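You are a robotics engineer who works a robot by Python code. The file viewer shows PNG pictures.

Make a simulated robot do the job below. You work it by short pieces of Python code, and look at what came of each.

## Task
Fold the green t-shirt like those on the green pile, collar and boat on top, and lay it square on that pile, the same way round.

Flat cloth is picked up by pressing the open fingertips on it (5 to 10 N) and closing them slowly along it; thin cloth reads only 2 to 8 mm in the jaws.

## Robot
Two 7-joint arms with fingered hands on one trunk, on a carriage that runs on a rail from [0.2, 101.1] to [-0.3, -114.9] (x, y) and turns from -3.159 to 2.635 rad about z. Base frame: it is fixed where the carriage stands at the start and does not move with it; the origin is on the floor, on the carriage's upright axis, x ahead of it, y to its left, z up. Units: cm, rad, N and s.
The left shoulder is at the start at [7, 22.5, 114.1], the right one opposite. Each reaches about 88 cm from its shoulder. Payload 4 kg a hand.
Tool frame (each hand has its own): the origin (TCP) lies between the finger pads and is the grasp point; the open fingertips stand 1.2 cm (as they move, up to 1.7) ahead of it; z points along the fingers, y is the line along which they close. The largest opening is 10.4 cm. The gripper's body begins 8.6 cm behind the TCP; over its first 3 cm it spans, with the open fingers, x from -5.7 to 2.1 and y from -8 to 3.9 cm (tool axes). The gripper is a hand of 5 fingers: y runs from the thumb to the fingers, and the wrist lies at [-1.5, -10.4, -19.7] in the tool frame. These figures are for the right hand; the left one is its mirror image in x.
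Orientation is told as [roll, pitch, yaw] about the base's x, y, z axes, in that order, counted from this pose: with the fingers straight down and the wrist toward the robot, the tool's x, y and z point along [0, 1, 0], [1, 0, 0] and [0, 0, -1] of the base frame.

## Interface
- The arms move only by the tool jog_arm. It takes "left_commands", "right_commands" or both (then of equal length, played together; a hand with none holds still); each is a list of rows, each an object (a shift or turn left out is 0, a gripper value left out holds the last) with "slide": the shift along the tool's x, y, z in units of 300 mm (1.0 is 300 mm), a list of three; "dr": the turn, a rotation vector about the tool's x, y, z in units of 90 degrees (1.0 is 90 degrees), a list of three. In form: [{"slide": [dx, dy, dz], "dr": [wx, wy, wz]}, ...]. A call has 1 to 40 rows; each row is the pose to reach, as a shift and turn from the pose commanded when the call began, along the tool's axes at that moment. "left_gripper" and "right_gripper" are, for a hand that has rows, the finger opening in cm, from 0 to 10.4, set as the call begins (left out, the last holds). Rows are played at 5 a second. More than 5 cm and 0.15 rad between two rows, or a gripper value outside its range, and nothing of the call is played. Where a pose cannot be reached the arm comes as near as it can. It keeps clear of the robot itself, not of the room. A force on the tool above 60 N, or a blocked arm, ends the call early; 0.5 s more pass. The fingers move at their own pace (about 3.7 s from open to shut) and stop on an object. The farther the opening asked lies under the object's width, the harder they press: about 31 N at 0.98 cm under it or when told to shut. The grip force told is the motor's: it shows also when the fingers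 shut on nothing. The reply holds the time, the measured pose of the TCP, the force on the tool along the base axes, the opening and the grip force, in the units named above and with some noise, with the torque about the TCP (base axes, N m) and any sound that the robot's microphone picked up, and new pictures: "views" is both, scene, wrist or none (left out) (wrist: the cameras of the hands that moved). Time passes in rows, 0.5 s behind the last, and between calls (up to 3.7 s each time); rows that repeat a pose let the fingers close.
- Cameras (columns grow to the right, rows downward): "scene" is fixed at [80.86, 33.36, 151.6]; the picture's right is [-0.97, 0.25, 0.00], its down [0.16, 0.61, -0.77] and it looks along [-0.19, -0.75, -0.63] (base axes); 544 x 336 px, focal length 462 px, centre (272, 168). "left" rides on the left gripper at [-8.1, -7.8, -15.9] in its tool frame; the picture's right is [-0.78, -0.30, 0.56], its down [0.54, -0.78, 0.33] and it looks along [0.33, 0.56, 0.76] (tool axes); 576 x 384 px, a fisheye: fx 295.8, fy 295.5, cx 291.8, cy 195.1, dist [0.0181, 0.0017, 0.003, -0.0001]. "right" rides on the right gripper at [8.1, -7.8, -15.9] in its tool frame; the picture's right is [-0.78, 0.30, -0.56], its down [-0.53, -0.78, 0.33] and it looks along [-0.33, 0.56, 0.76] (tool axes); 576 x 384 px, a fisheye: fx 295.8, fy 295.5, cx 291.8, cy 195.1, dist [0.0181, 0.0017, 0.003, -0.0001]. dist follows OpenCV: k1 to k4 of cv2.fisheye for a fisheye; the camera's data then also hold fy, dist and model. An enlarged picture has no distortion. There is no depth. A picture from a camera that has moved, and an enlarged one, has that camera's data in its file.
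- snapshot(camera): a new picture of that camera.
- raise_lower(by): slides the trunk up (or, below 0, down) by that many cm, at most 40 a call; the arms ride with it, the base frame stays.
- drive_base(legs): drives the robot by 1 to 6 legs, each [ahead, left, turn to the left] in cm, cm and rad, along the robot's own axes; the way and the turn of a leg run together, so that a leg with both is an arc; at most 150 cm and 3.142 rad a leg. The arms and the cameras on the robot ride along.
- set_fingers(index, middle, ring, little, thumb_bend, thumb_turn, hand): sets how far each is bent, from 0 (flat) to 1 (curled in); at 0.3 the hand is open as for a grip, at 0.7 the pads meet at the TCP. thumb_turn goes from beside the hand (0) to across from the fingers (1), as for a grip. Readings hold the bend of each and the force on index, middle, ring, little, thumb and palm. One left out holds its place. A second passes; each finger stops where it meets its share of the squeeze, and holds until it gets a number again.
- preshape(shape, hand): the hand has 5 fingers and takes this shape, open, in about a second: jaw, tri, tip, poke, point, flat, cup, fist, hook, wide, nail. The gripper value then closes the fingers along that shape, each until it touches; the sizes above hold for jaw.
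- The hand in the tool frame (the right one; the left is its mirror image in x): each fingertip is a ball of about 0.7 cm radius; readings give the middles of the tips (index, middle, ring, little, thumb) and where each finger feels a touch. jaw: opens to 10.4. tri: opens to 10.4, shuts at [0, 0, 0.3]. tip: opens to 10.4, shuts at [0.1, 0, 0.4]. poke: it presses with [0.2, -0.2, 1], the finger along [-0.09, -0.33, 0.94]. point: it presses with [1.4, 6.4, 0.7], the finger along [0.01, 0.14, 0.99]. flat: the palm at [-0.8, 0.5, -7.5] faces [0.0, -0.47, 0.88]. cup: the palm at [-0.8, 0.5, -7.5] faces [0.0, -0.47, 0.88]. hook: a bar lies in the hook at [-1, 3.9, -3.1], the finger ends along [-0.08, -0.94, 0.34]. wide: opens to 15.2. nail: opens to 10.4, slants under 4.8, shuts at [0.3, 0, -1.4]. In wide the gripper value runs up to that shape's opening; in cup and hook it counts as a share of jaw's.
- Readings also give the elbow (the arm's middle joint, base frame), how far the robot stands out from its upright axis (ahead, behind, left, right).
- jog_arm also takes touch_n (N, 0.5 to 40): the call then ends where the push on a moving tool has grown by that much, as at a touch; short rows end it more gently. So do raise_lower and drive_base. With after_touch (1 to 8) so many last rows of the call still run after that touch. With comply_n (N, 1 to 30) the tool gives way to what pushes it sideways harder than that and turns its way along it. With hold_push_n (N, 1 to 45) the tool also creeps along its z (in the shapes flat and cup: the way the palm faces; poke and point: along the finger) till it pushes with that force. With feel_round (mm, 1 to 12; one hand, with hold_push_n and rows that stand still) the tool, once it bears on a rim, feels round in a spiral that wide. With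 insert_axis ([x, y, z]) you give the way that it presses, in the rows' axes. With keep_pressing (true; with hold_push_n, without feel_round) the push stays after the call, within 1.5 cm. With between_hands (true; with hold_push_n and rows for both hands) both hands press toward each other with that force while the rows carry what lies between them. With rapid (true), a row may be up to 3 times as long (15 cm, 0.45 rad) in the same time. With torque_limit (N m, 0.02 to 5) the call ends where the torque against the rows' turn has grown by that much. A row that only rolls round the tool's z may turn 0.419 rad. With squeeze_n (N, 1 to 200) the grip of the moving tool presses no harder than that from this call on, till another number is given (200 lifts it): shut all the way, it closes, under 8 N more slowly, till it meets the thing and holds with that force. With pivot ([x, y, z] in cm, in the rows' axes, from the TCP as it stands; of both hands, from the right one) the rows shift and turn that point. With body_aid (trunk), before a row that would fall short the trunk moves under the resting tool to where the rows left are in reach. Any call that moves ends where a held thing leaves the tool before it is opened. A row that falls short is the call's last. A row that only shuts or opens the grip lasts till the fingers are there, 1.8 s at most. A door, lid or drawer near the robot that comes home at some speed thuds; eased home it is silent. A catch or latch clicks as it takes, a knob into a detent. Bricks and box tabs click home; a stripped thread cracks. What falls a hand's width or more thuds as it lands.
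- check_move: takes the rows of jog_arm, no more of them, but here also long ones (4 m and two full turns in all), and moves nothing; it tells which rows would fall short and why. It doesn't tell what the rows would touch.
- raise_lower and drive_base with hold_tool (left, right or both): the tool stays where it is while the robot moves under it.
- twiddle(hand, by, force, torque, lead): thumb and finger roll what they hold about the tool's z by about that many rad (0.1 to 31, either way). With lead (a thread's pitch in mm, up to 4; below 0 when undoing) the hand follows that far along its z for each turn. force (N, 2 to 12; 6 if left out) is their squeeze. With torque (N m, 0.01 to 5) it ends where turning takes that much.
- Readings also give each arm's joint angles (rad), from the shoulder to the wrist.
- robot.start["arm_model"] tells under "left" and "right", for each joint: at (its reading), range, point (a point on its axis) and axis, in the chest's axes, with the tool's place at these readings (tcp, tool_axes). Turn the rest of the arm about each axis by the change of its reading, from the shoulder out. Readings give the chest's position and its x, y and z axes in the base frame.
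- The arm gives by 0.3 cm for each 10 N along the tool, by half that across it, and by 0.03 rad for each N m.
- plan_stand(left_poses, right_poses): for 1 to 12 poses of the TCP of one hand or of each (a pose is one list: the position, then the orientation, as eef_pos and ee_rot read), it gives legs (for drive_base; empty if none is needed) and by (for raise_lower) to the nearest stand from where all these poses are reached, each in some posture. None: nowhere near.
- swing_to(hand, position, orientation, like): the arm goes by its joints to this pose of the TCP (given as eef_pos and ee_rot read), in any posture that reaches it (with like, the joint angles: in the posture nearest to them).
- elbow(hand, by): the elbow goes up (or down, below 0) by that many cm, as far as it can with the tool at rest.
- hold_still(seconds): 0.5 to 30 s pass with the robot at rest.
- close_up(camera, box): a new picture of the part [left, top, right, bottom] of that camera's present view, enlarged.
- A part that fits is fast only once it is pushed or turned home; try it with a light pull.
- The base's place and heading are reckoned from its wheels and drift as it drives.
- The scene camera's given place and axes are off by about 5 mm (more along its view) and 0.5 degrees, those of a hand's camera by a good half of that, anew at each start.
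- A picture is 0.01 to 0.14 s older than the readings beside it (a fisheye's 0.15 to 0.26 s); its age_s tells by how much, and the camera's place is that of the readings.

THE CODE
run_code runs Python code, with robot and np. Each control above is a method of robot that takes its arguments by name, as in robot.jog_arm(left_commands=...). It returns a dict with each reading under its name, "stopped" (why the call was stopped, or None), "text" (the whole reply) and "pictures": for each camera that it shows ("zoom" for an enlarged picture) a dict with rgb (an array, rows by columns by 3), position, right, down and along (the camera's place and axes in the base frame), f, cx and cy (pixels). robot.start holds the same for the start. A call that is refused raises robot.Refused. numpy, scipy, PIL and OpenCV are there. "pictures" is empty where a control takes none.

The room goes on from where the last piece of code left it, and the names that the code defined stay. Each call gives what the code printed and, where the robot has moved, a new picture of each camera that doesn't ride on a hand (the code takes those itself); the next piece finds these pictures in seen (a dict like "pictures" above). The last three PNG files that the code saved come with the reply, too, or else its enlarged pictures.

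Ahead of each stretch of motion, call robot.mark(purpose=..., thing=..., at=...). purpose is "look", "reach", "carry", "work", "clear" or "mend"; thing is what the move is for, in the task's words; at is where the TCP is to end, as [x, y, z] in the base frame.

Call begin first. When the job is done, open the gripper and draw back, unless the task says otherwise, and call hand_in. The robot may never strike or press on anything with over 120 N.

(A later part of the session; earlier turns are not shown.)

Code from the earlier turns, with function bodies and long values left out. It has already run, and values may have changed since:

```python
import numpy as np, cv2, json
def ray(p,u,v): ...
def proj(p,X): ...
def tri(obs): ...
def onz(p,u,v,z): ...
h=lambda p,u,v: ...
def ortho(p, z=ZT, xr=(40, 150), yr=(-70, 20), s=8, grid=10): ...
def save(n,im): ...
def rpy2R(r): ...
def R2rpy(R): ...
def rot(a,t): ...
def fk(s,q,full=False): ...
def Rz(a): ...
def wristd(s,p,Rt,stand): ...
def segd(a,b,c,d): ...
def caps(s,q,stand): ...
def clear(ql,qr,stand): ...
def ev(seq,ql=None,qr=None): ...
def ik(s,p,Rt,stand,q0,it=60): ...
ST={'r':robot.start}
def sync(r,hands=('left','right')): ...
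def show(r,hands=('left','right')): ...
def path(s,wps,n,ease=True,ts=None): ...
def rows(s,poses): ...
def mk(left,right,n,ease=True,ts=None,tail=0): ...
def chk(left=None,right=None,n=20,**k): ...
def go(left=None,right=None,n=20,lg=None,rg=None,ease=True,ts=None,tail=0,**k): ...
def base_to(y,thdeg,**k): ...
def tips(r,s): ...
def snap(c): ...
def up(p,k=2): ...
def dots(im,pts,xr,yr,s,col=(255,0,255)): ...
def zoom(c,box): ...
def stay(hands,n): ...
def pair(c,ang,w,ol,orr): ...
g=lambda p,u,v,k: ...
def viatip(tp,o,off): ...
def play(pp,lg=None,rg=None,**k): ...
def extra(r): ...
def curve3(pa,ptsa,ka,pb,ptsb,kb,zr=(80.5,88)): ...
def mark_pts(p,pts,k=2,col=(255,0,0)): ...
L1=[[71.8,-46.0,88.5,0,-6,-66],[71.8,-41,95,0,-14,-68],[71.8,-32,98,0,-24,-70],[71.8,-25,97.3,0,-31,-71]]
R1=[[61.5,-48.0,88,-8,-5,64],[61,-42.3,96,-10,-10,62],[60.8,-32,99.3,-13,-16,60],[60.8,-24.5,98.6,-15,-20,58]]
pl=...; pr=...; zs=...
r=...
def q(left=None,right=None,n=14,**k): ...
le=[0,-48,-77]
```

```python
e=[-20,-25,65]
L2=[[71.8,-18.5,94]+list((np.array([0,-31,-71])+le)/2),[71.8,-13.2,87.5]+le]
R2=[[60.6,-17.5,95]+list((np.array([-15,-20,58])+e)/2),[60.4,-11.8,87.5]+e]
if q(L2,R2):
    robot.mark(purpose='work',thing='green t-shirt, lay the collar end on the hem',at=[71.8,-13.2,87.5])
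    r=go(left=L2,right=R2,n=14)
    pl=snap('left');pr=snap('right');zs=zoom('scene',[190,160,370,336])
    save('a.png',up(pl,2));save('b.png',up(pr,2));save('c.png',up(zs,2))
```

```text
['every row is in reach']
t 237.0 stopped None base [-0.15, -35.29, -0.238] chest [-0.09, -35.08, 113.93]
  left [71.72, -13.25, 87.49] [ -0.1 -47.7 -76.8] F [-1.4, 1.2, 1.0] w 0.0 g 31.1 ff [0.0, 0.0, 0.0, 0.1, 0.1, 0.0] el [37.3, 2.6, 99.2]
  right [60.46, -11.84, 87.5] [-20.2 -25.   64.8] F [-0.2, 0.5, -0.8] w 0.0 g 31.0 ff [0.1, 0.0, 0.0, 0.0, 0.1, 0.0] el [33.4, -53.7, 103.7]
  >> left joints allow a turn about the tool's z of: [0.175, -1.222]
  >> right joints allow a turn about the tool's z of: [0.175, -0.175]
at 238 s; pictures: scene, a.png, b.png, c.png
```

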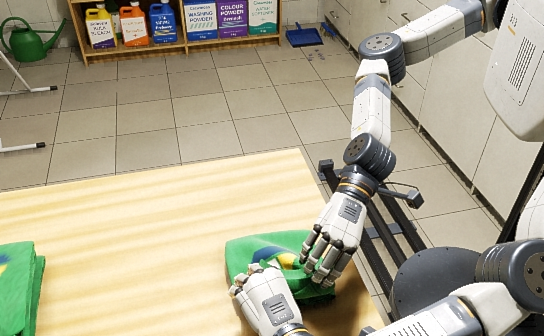

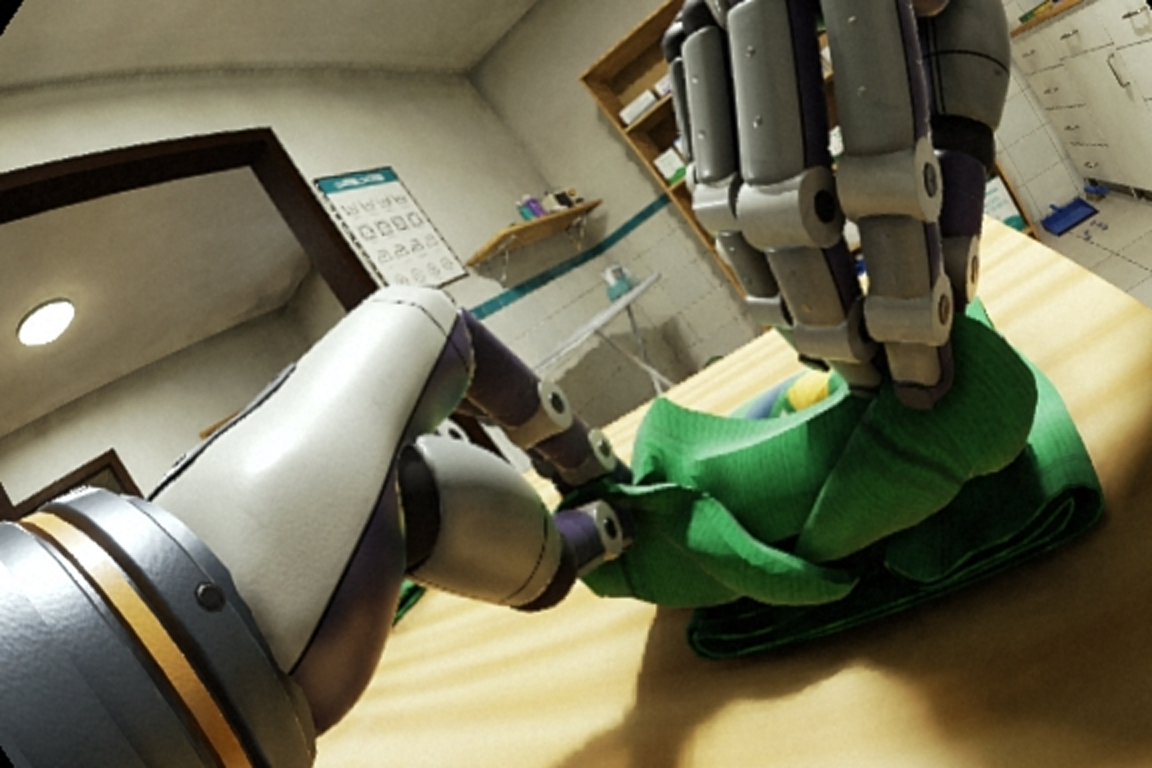

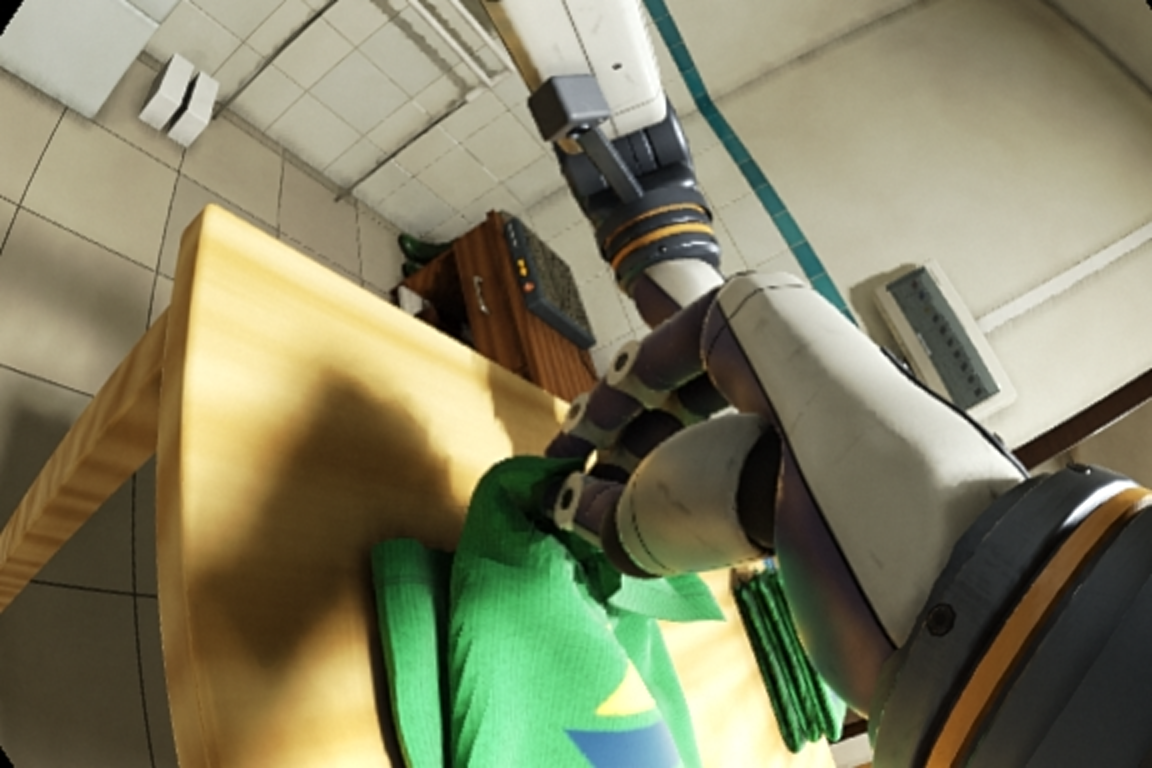

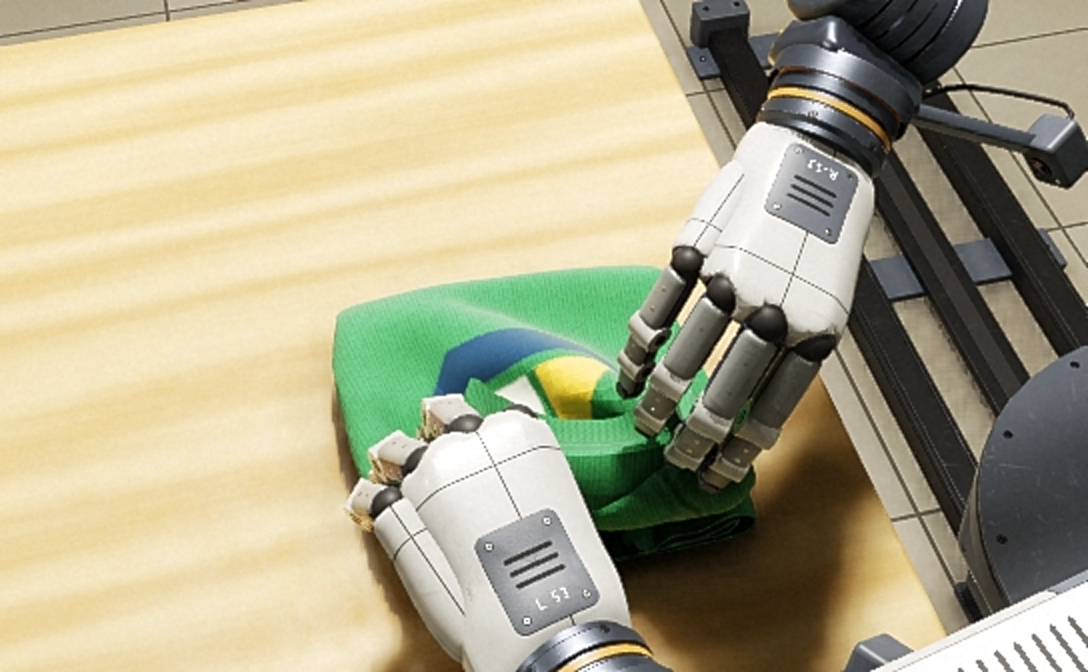

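```python
print('hem near',onz(*g(pr,378,548,2),81.0),onz(*g(zs,752,530,2),81.0),onz(*g(pl,1103,505,2),81.0),' hem far',onz(*g(pl,692,645,2),81.0))
for uv in [(338,315),(450,283),(560,270),(655,266)]: print('fold',onz(*g(zs,*uv,2),82.5),onz(*g(zs,*uv,2),83.5))
print('far collar tip',tri([g(pl,661,397,2),g(pr,724,619,2),g(zs,470,379,2)]))
print('sleeve bit',onz(*g(pl,857,580,2),85))
save('a.png',ortho(zs,83,(48,82),(-40,0),20,5))
```

```text
hem near [ 57.71 -11.49  81.  ] [ 57.96 -11.48  81.  ] [ 57.83 -12.08  81.  ]  hem far [ 71.97 -12.93  81.  ]
fold [ 74.67 -28.07  82.5 ] [ 74.76 -27.18  83.5 ]
fold [ 68.57 -28.81  82.5 ] [ 68.75 -27.91  83.5 ]
fold [ 62.72 -28.28  82.5 ] [ 62.98 -27.39  83.5 ]
fold [ 57.74 -27.32  82.5 ] [ 58.08 -26.44  83.5 ]
far collar tip (array([ 69.78, -17.2 ,  88.52]), [0.28, 0.35, 0.35])
sleeve bit [63.63 -8.32 85.  ]
at 238 s; pictures: a.png
```

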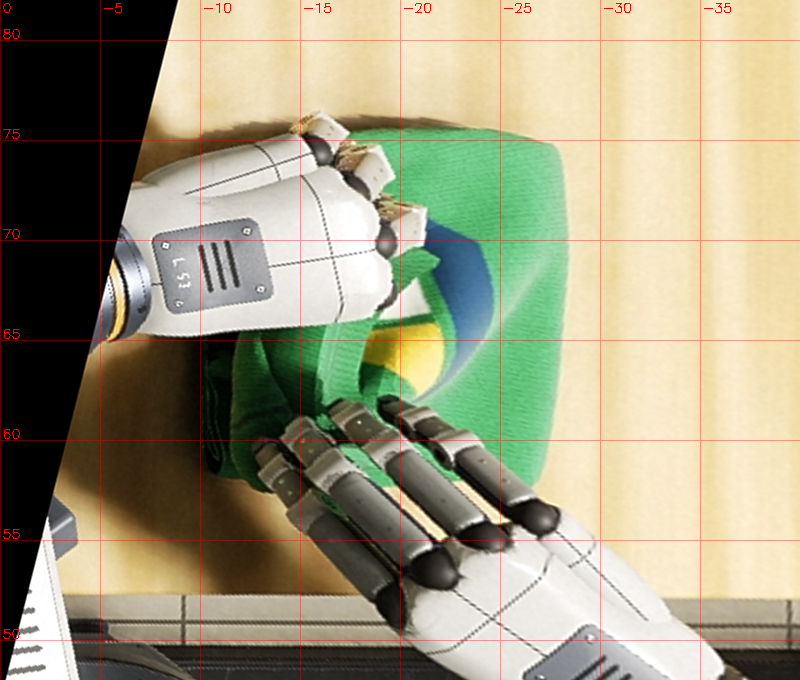

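```python
L3=[[71.8,-19.5,93.7,0,-38,-74],[71.9,-28,95.7,0,-28,-71],[71.9,-36.5,93.8,0,-20,-69]]
R3=[[60.5,-18.5,94.5,-18,-23,62],[60.5,-27.5,96.7,-15,-20,59],[60.5,-37,94.8,-13,-16,60]]
if q(L3,R3,n=16):
    robot.mark(purpose='mend',thing='green t-shirt, move the crease to the middle',at=[71.9,-36.5,93.8])
    r=go(left=L3,right=R3,n=16)
    pl=snap('left');pr=snap('right');zs=zoom('scene',[190,110,370,330])
    save('a.png',up(pl,2));save('b.png',up(pr,2));save('c.png',up(zs,2))
```

```text
['every row is in reach']
t 241.2 stopped None base [-0.15, -35.29, -0.238] chest [-0.08, -35.09, 113.8]
  left [71.89, -36.5, 93.82] [  0.3 -19.9 -69.2] F [-0.9, 0.6, 0.2] w 0.0 g 30.7 ff [0.0, 0.1, 0.0, 0.0, 0.0, 0.0] el [42.0, -1.3, 104.7]
  right [60.51, -36.99, 94.78] [-13.1 -16.4  59.7] F [-0.1, 0.4, -0.6] w 0.0 g 31.0 ff [0.1, 0.0, 0.0, 0.0, 0.1, 0.0] el [31.2, -74.8, 112.1]
  >> left joints allow a turn about the tool's z of: [1.047, -3.316]
  >> right joints allow a turn about the tool's z of: [2.967, -1.92]
at 242 s; pictures: scene, a.png, b.png, c.png
```

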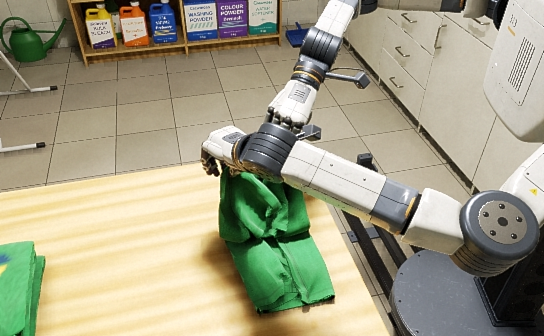

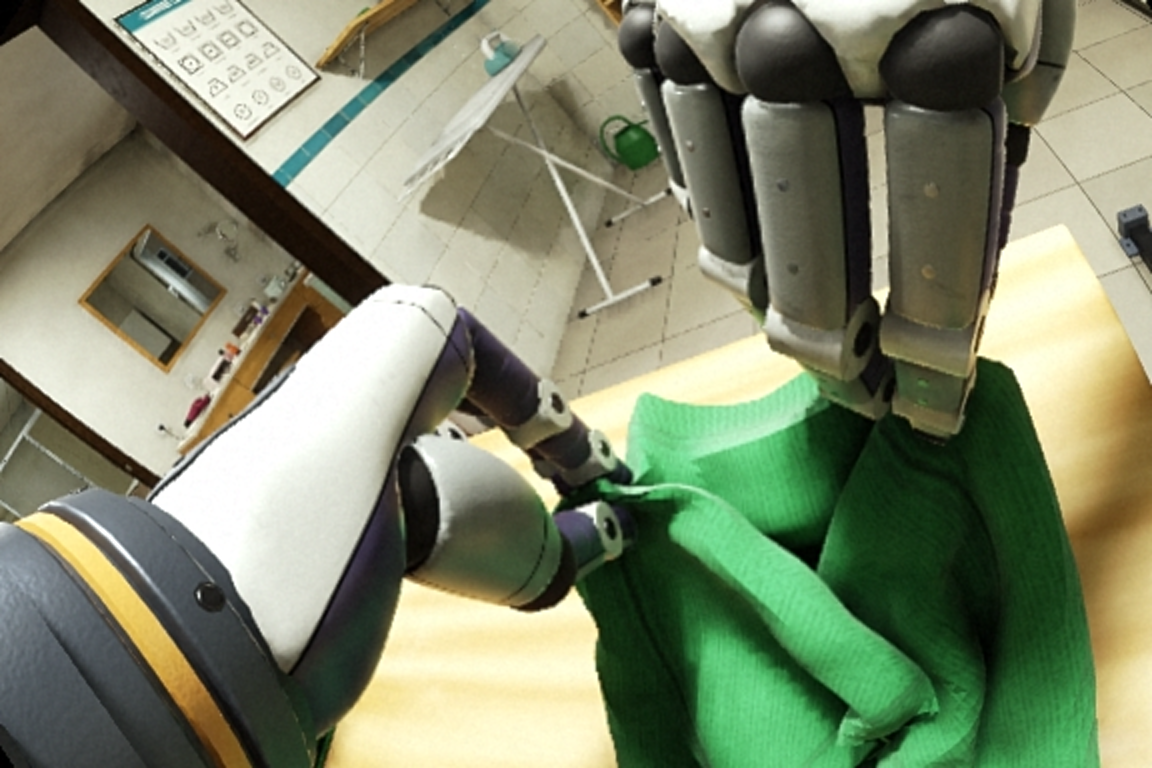

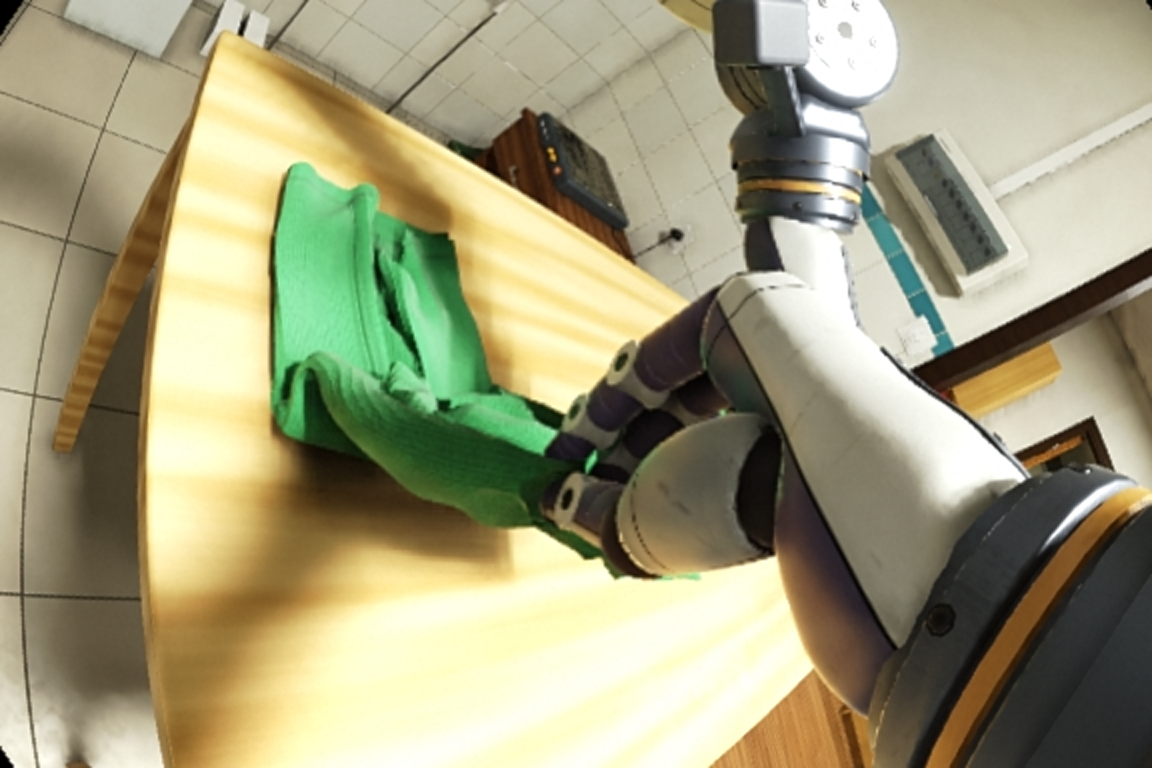

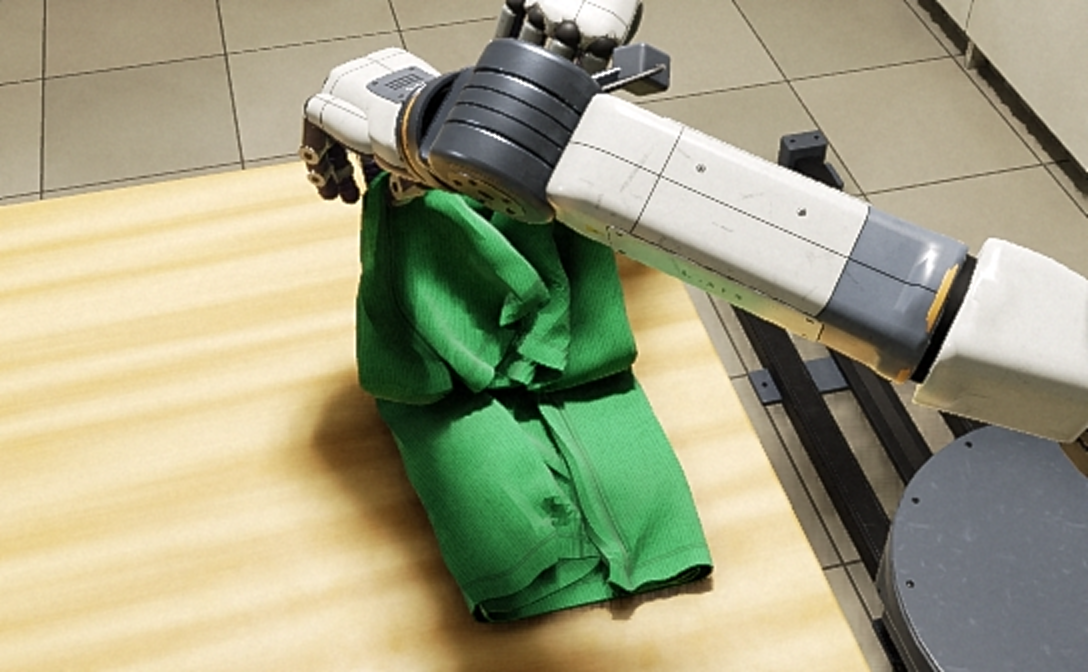

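```python
L4=[[71.9,-41,92.3,0,-15,-68],[71.9,-45,88.8,0,-9,-66]]
R4=[[60.5,-42,93.2,-11,-12,61],[60.5,-46.3,89.5,-9,-7,63]]
if q(L4,R4,n=9):
    r=go(left=L4,right=R4,n=9)
    pl=snap('left');pr=snap('right');zs=zoom('scene',[190,110,370,330])
    save('b.png',up(pr,2));save('c.png',up(zs,2))
    print('hem',onz(*g(zs,708,572,2),81.0))
```

```text
['every row is in reach']
t 243.7 stopped None base [-0.15, -35.29, -0.238] chest [-0.07, -35.09, 113.89]
  left [71.87, -45.05, 88.77] [  0.1  -9.2 -65.9] F [-0.6, 0.0, 0.1] w 0.0 g 30.9 ff [0.1, 0.0, 0.0, 0.0, 0.1, 0.1] el [44.8, -9.8, 105.6]
  right [60.51, -46.25, 89.45] [-9.  -7.3 63. ] F [0.6, 0.8, -0.7] w 0.0 g 30.7 ff [0.0, 0.0, 0.0, 0.1, 0.0, 0.0] el [29.1, -77.9, 110.3]
  >> left joints allow a turn about the tool's z of: [0.698, -2.443]
  >> right joints allow a turn about the tool's z of: [3.491, -1.571]
hem [ 58.   -11.84  81.  ]
at 244 s; pictures: scene, b.png, c.png
```

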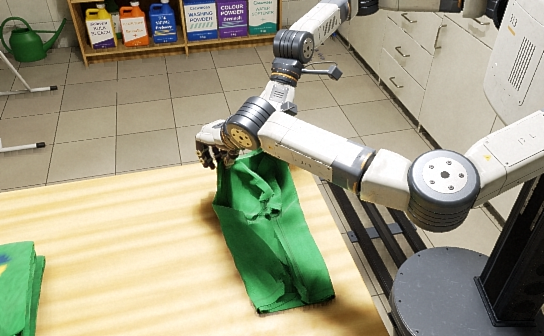

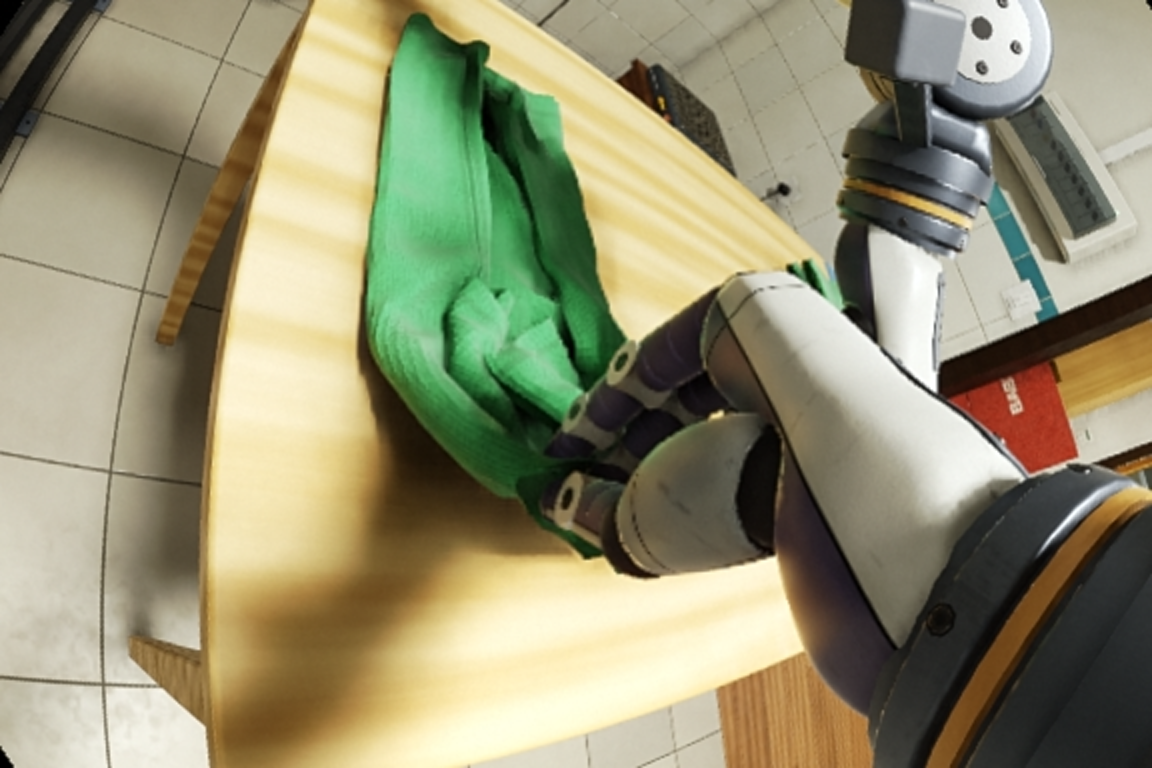

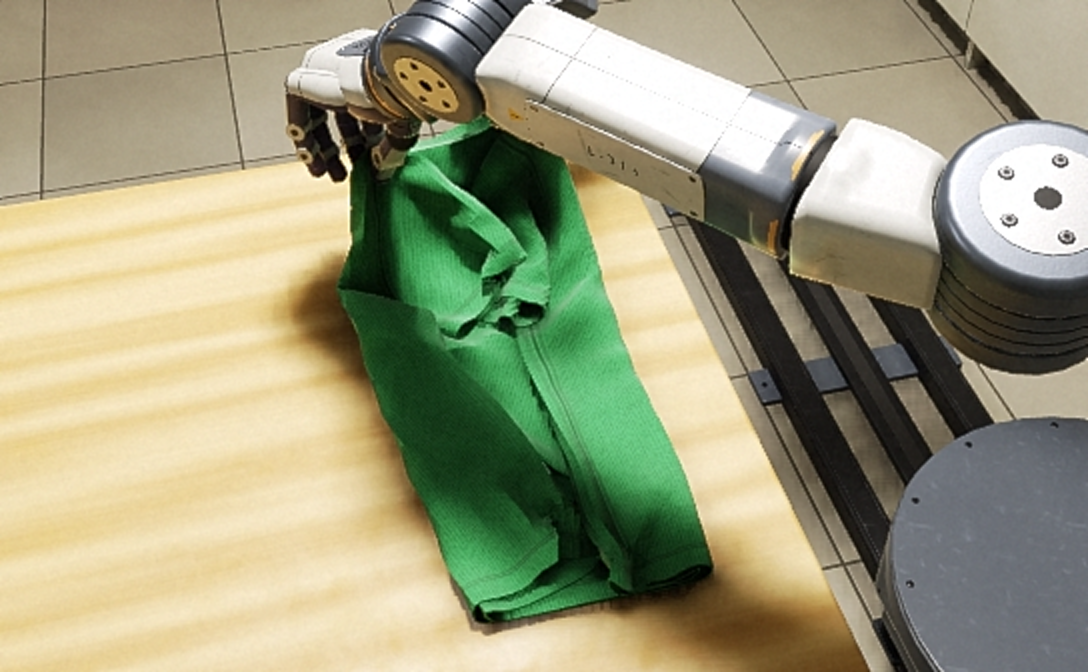

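```python
L5=[[71.9,-41.3,93.3,0,-15,-68],[71.9,-34,96,0,-23,-70],[71.9,-26.5,95.2,0,-32,-72]]
R5=[[60.5,-42,94.3,-11,-12,61],[60.5,-34,97.2,-13,-16,60],[60.5,-25.8,96.2,-15,-20,60]]
if q(L5,R5,n=16):
    robot.mark(purpose='work',thing='green t-shirt, fold the collar end over',at=[71.9,-17.8,88.6])
    r=go(left=L5,right=R5,n=16)
    pl=snap('left');pr=snap('right');zs=zoom('scene',[190,110,370,330])
    save('a.png',up(pl,2));save('b.png',up(pr,2));save('c.png',up(zs,2))
```

```text
['every row is in reach']
t 247.4 stopped None base [-0.15, -35.29, -0.238] chest [-0.07, -35.09, 113.93]
  left [71.84, -26.52, 95.23] [  0.  -31.6 -72. ] F [-1.1, 1.0, 0.4] w 0.0 g 31.1 ff [0.0, 0.0, 0.1, 0.0, 0.0, 0.0] el [37.9, 4.4, 102.7]
  right [60.51, -25.74, 96.21] [-15.1 -19.9  59.8] F [0.4, 0.1, -0.5] w 0.0 g 31.4 ff [0.0, 0.0, 0.0, 0.1, 0.1, 0.0] el [34.3, -66.6, 111.9]
  >> left joints allow a turn about the tool's z of: [1.222, -0.524]
  >> right joints allow a turn about the tool's z of: [1.571, -0.175]
at 248 s; pictures: scene, a.png, b.png, c.png
```

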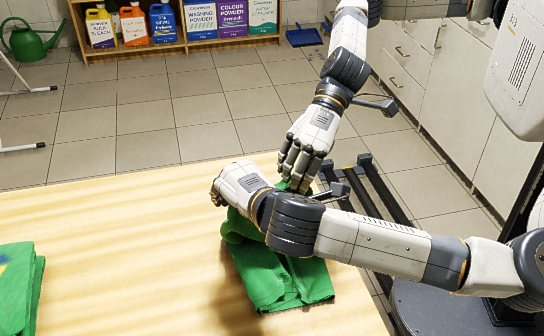

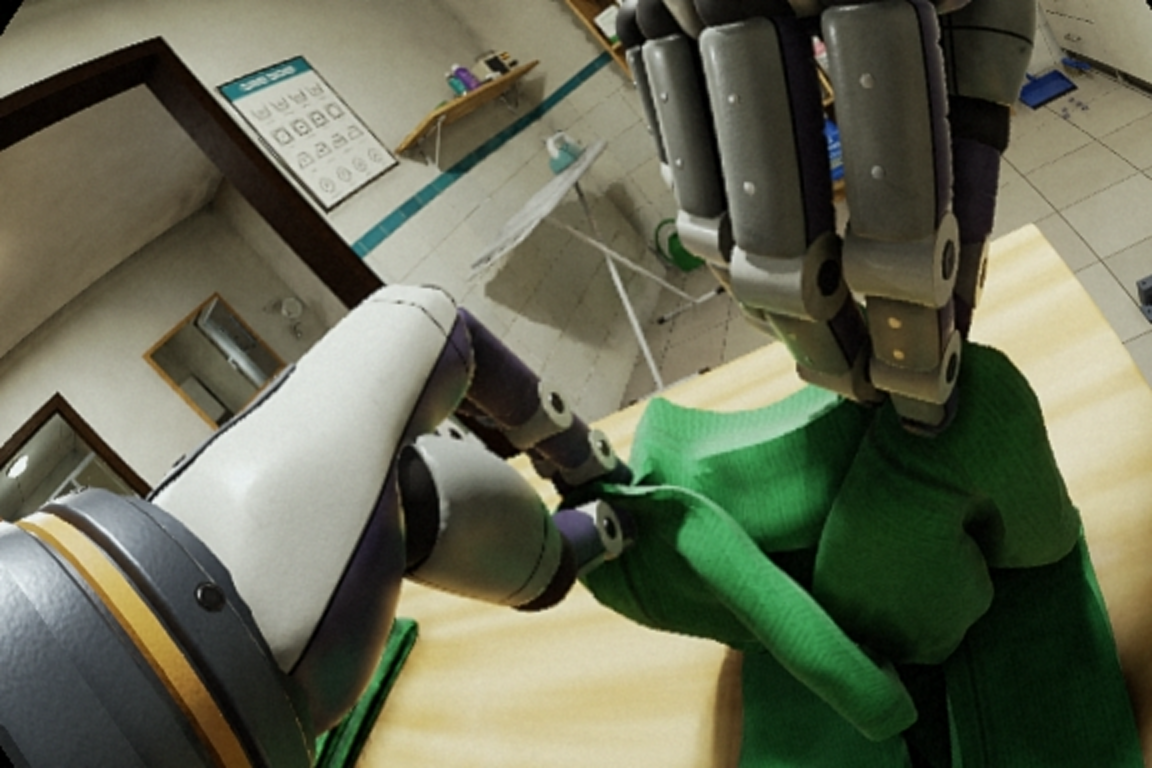

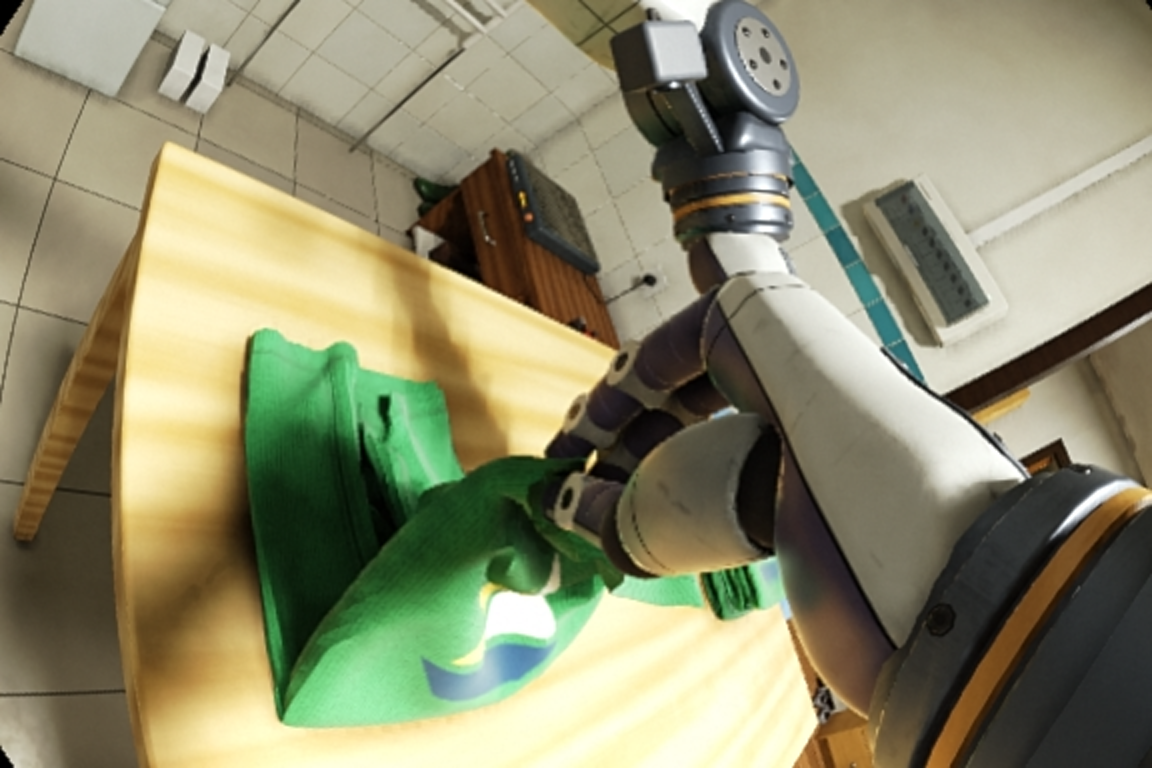

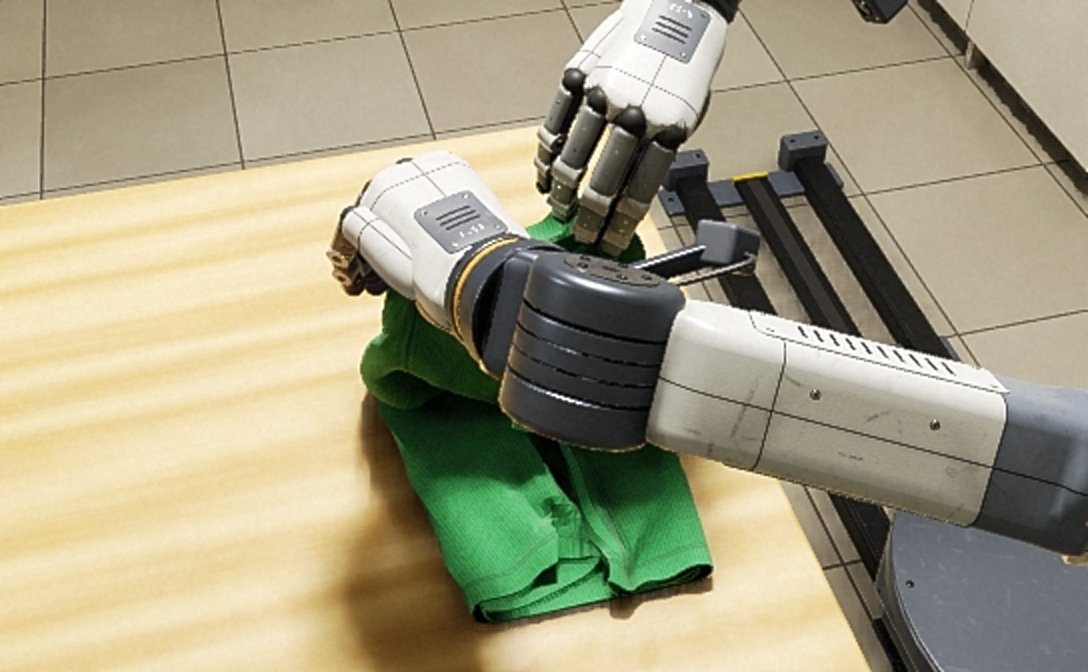

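```python
print('fold near corner',onz(*g(pr,282,720,2),81.0),' hem near',onz(*g(pr,252,338,2),81.0))
for uv in [(350,726),(430,720),(490,703)]: print(onz(*g(pr,*uv,2),81.5),onz(*g(pr,*uv,2),83))
```

```text
fold near corner [ 56.81 -30.9   81.  ]  hem near [ 57.56 -11.59  81.  ]
[ 59.93 -31.75  81.5 ] [ 58.96 -31.64  83.  ]
[ 64.74 -32.45  81.5 ] [ 63.48 -32.3   83.  ]
[ 69.35 -32.53  81.5 ] [ 67.81 -32.37  83.  ]
at 248 s; pictures: none, as the robot has not moved
```

```python
L6=[[71.9,-21.5,92.7,0,-42,-75],[71.9,-17.3,89.0,0,-52,-78]]
R6=[[60.5,-20.5,93.5,-18,-22,62],[60.4,-16.2,89.5,-24,-23,63]]
if q(L6,R6,n=9):
    r=go(left=L6,right=R6,n=9)
    robot.mark(purpose='clear',thing='green t-shirt',at=[72.5,-11,96])
    r=play(stay(['left','right'],4),lg=2.6,rg=2.6)
    L7=[[72.5,-11.5,96,0,-42,-74]];R7=[[58.5,-16,97,-20,-23,60]]
    if q(L7,R7,n=8):
        r=go(left=L7,right=R7,n=8)
    pl=snap('left');pr=snap('right');zs=zoom('scene',[190,160,370,336])
    save('a.png',up(pl,2));save('b.png',up(pr,2));save('c.png',up(zs,2))
```

```text
['every row is in reach']
t 250.0 stopped None base [-0.15, -35.29, -0.238] chest [-0.08, -35.09, 113.96]
  left [71.83, -17.32, 89.02] [ -0.2 -52.  -77.9] F [-1.9, 1.1, 0.7] w 0.0 g 31.3 ff [0.0, 0.0, 0.0, 0.0, 0.0, 0.0] el [37.2, 1.7, 98.0]
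  right [60.45, -16.16, 89.52] [-24.2 -23.2  63.1] F [0.4, 0.1, -1.1] w 0.0 g 31.2 ff [0.0, 0.1, 0.0, 0.1, 0.0, 0.0] el [34.2, -57.6, 105.1]
  >> left joints allow a turn about the tool's z of: [0.175, -1.222]
  >> right joints allow a turn about the tool's z of: [0.524, -0.349]
t 251.6 stopped None base [-0.15, -35.29, -0.238] chest [-0.08, -35.09, 113.96]
  left [71.83, -17.36, 89.02] [ -0.1 -51.9 -77.9] F [-1.8, 0.9, 0.9] w 2.83 g 0.0 ff [0.0, 0.1, 0.0, 0.1, 0.0, 0.0] el [37.2, 1.7, 98.0]
  right [60.45, -16.18, 89.53] [-24.2 -23.2  63.1] F [0.3, 0.3, -0.8] w 2.73 g 0.1 ff [0.1, 0.1, 0.1, 0.0, 0.1, 0.0] el [34.2, -57.6, 105.1]
  >> left_mean force: [-1.8, 1.04, 0.78]
  >> right_mean force: [0.17, 0.29, -0.92]
  >> left joints allow a turn about the tool's z of: [0.175, -1.222]
  >> right joints allow a turn about the tool's z of: [0.524, -0.349]
    ['every row is in reach']
t 253.9 stopped None base [-0.15, -35.29, -0.238] chest [-0.08, -35.11, 114.14]
  left [72.41, -11.57, 96.06] [ -0.2 -42.  -73.8] F [-1.7, 1.0, 0.2] w 2.83 g 0.0 ff [0.0, 0.0, 0.1, 0.1, 0.0, 0.0] el [36.1, 6.4, 102.7]
  right [58.51, -16.04, 97.03] [-20.  -23.2  60. ] F [-0.1, 0.2, -0.6] w 2.73 g 0.0 ff [0.0, 0.1, 0.1, 0.0, 0.0, 0.0] el [35.0, -58.5, 109.4]
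  >> left joints allow a turn about the tool's z of: [0.349, -1.047]
  >> right joints allow a turn about the tool's z of: [0.698, -0.349]
at 254 s; pictures: scene, a.png, b.png, c.png
```

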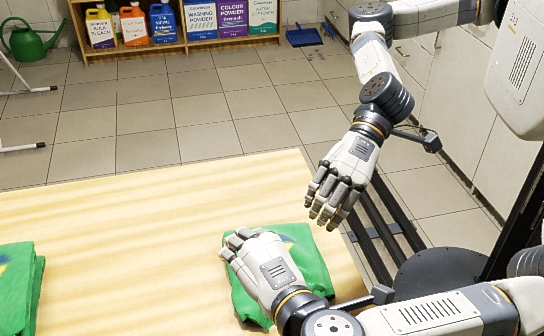

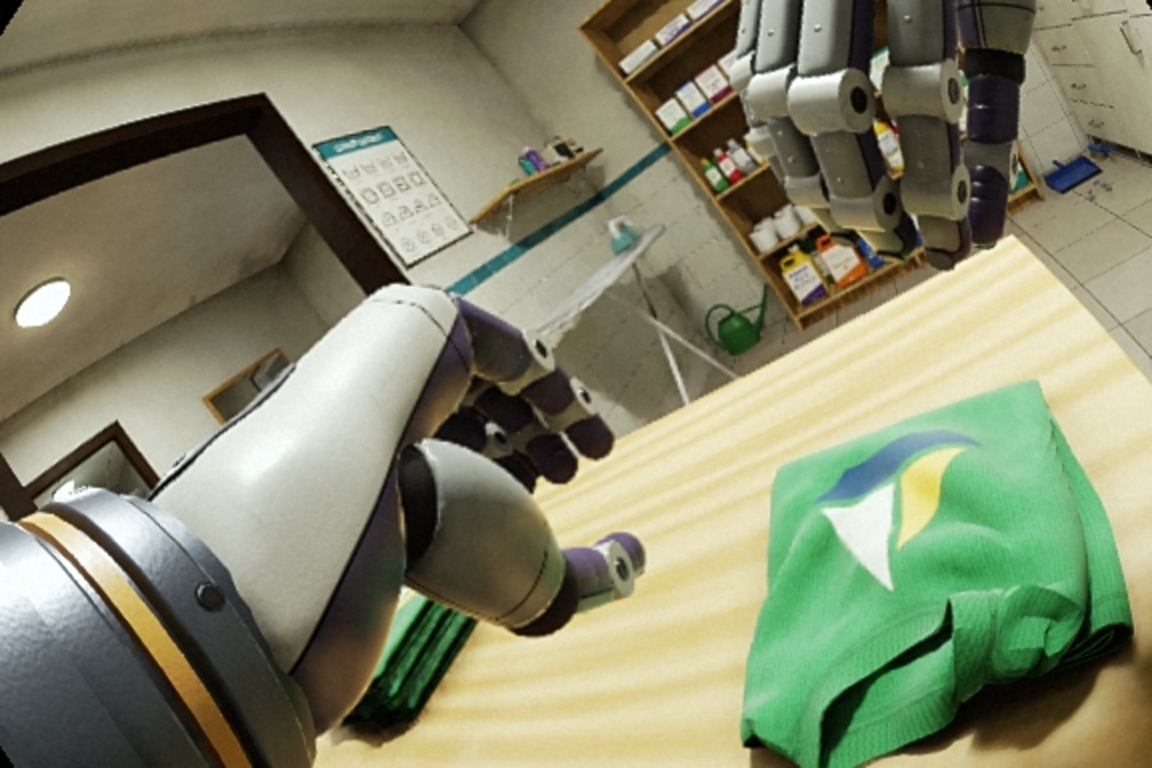

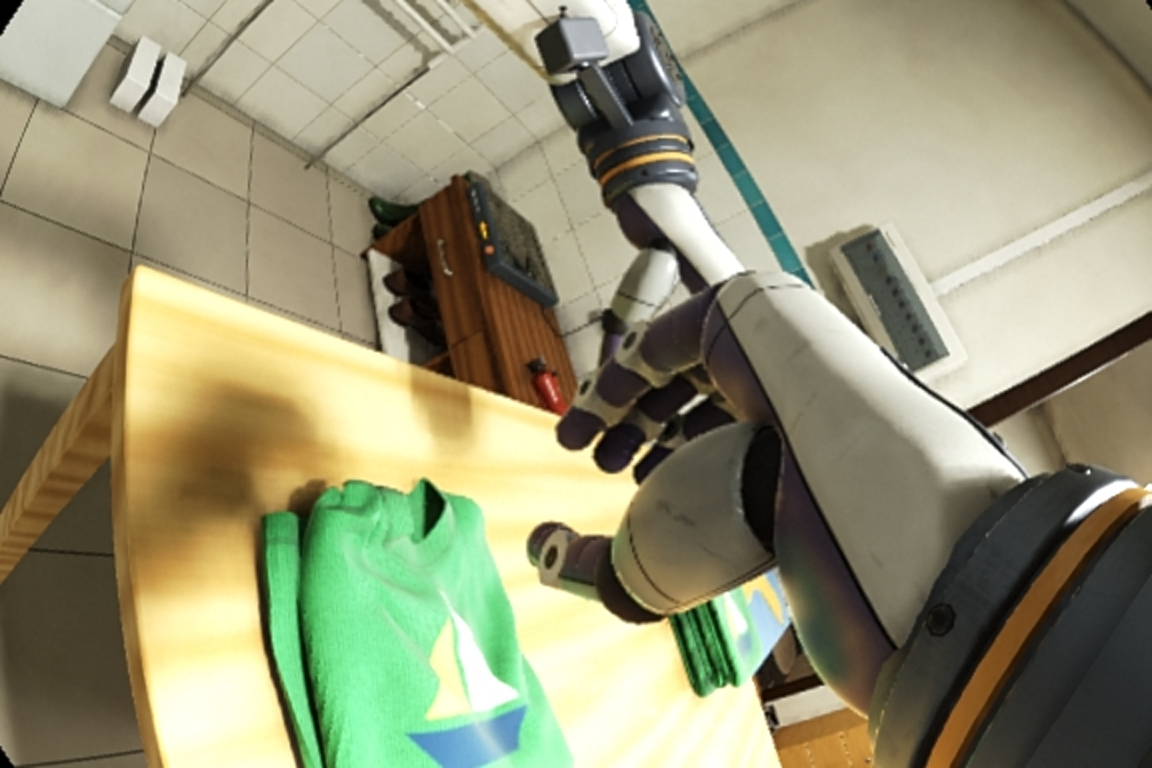

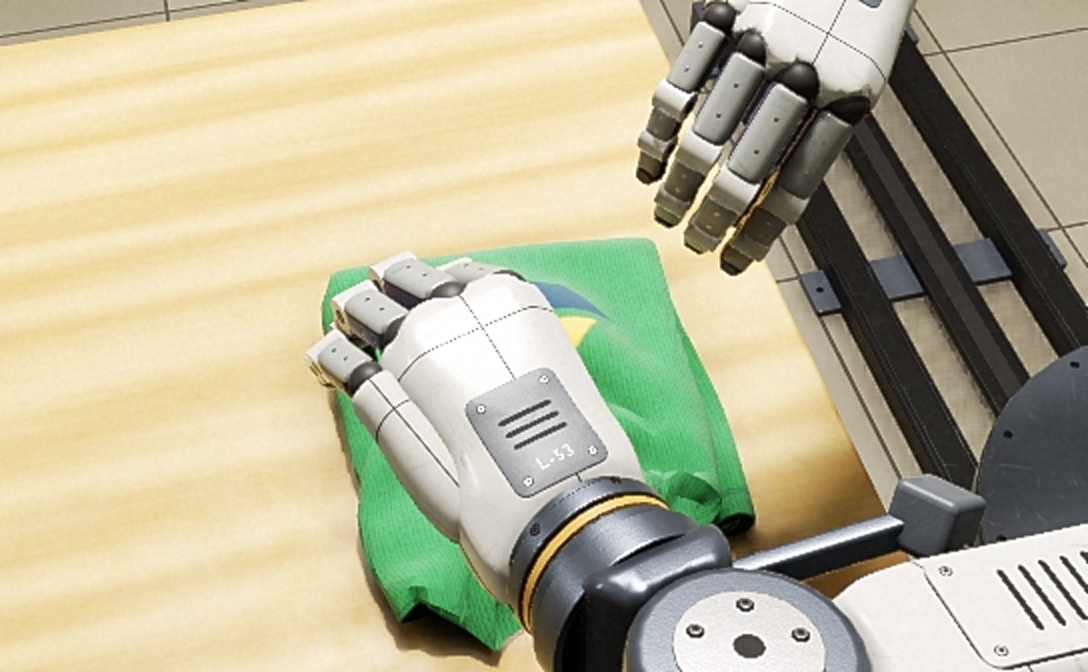

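```python
zl=zoom('left',[350,180,590,420]); zr=zoom('right',[100,220,330,450])
save('a.png',up(zl,2));save('b.png',up(zr,2))
save('c.png',np.hstack([ortho(zl,83.3,(52,80),(-36,-2),18,5),ortho(zr,83.3,(52,80),(-36,-2),18,5)]))
```

```text
Traceback (most recent call last):
  File "code87", line 2, in <module>
    zl=zoom('left',[350,180,590,420]); zr=zoom('right',[100,220,330,450])
  File "code12", line 5, in zoom
    def zoom(c,box): return robot.close_up(camera=c,box=box)['pictures']['zoom']
                            ~~~~~~~~~~~~~~^^^^^^^^^^^^^^^^^^
Refused: 590 is not a number from 0 to 576
at 254 s; pictures: none, as the robot has not moved
```

```python
zl=zoom('left',[350,184,576,384]); zr=zoom('right',[110,230,310,384])
save('a.png',up(zl,2));save('b.png',up(zr,2))
save('c.png',np.hstack([ortho(zl,83.3,(52,80),(-36,-2),18,5),ortho(zr,83.3,(52,80),(-36,-2),18,5)]))
```

```text
at 254 s; pictures: a.png, b.png, c.png
```

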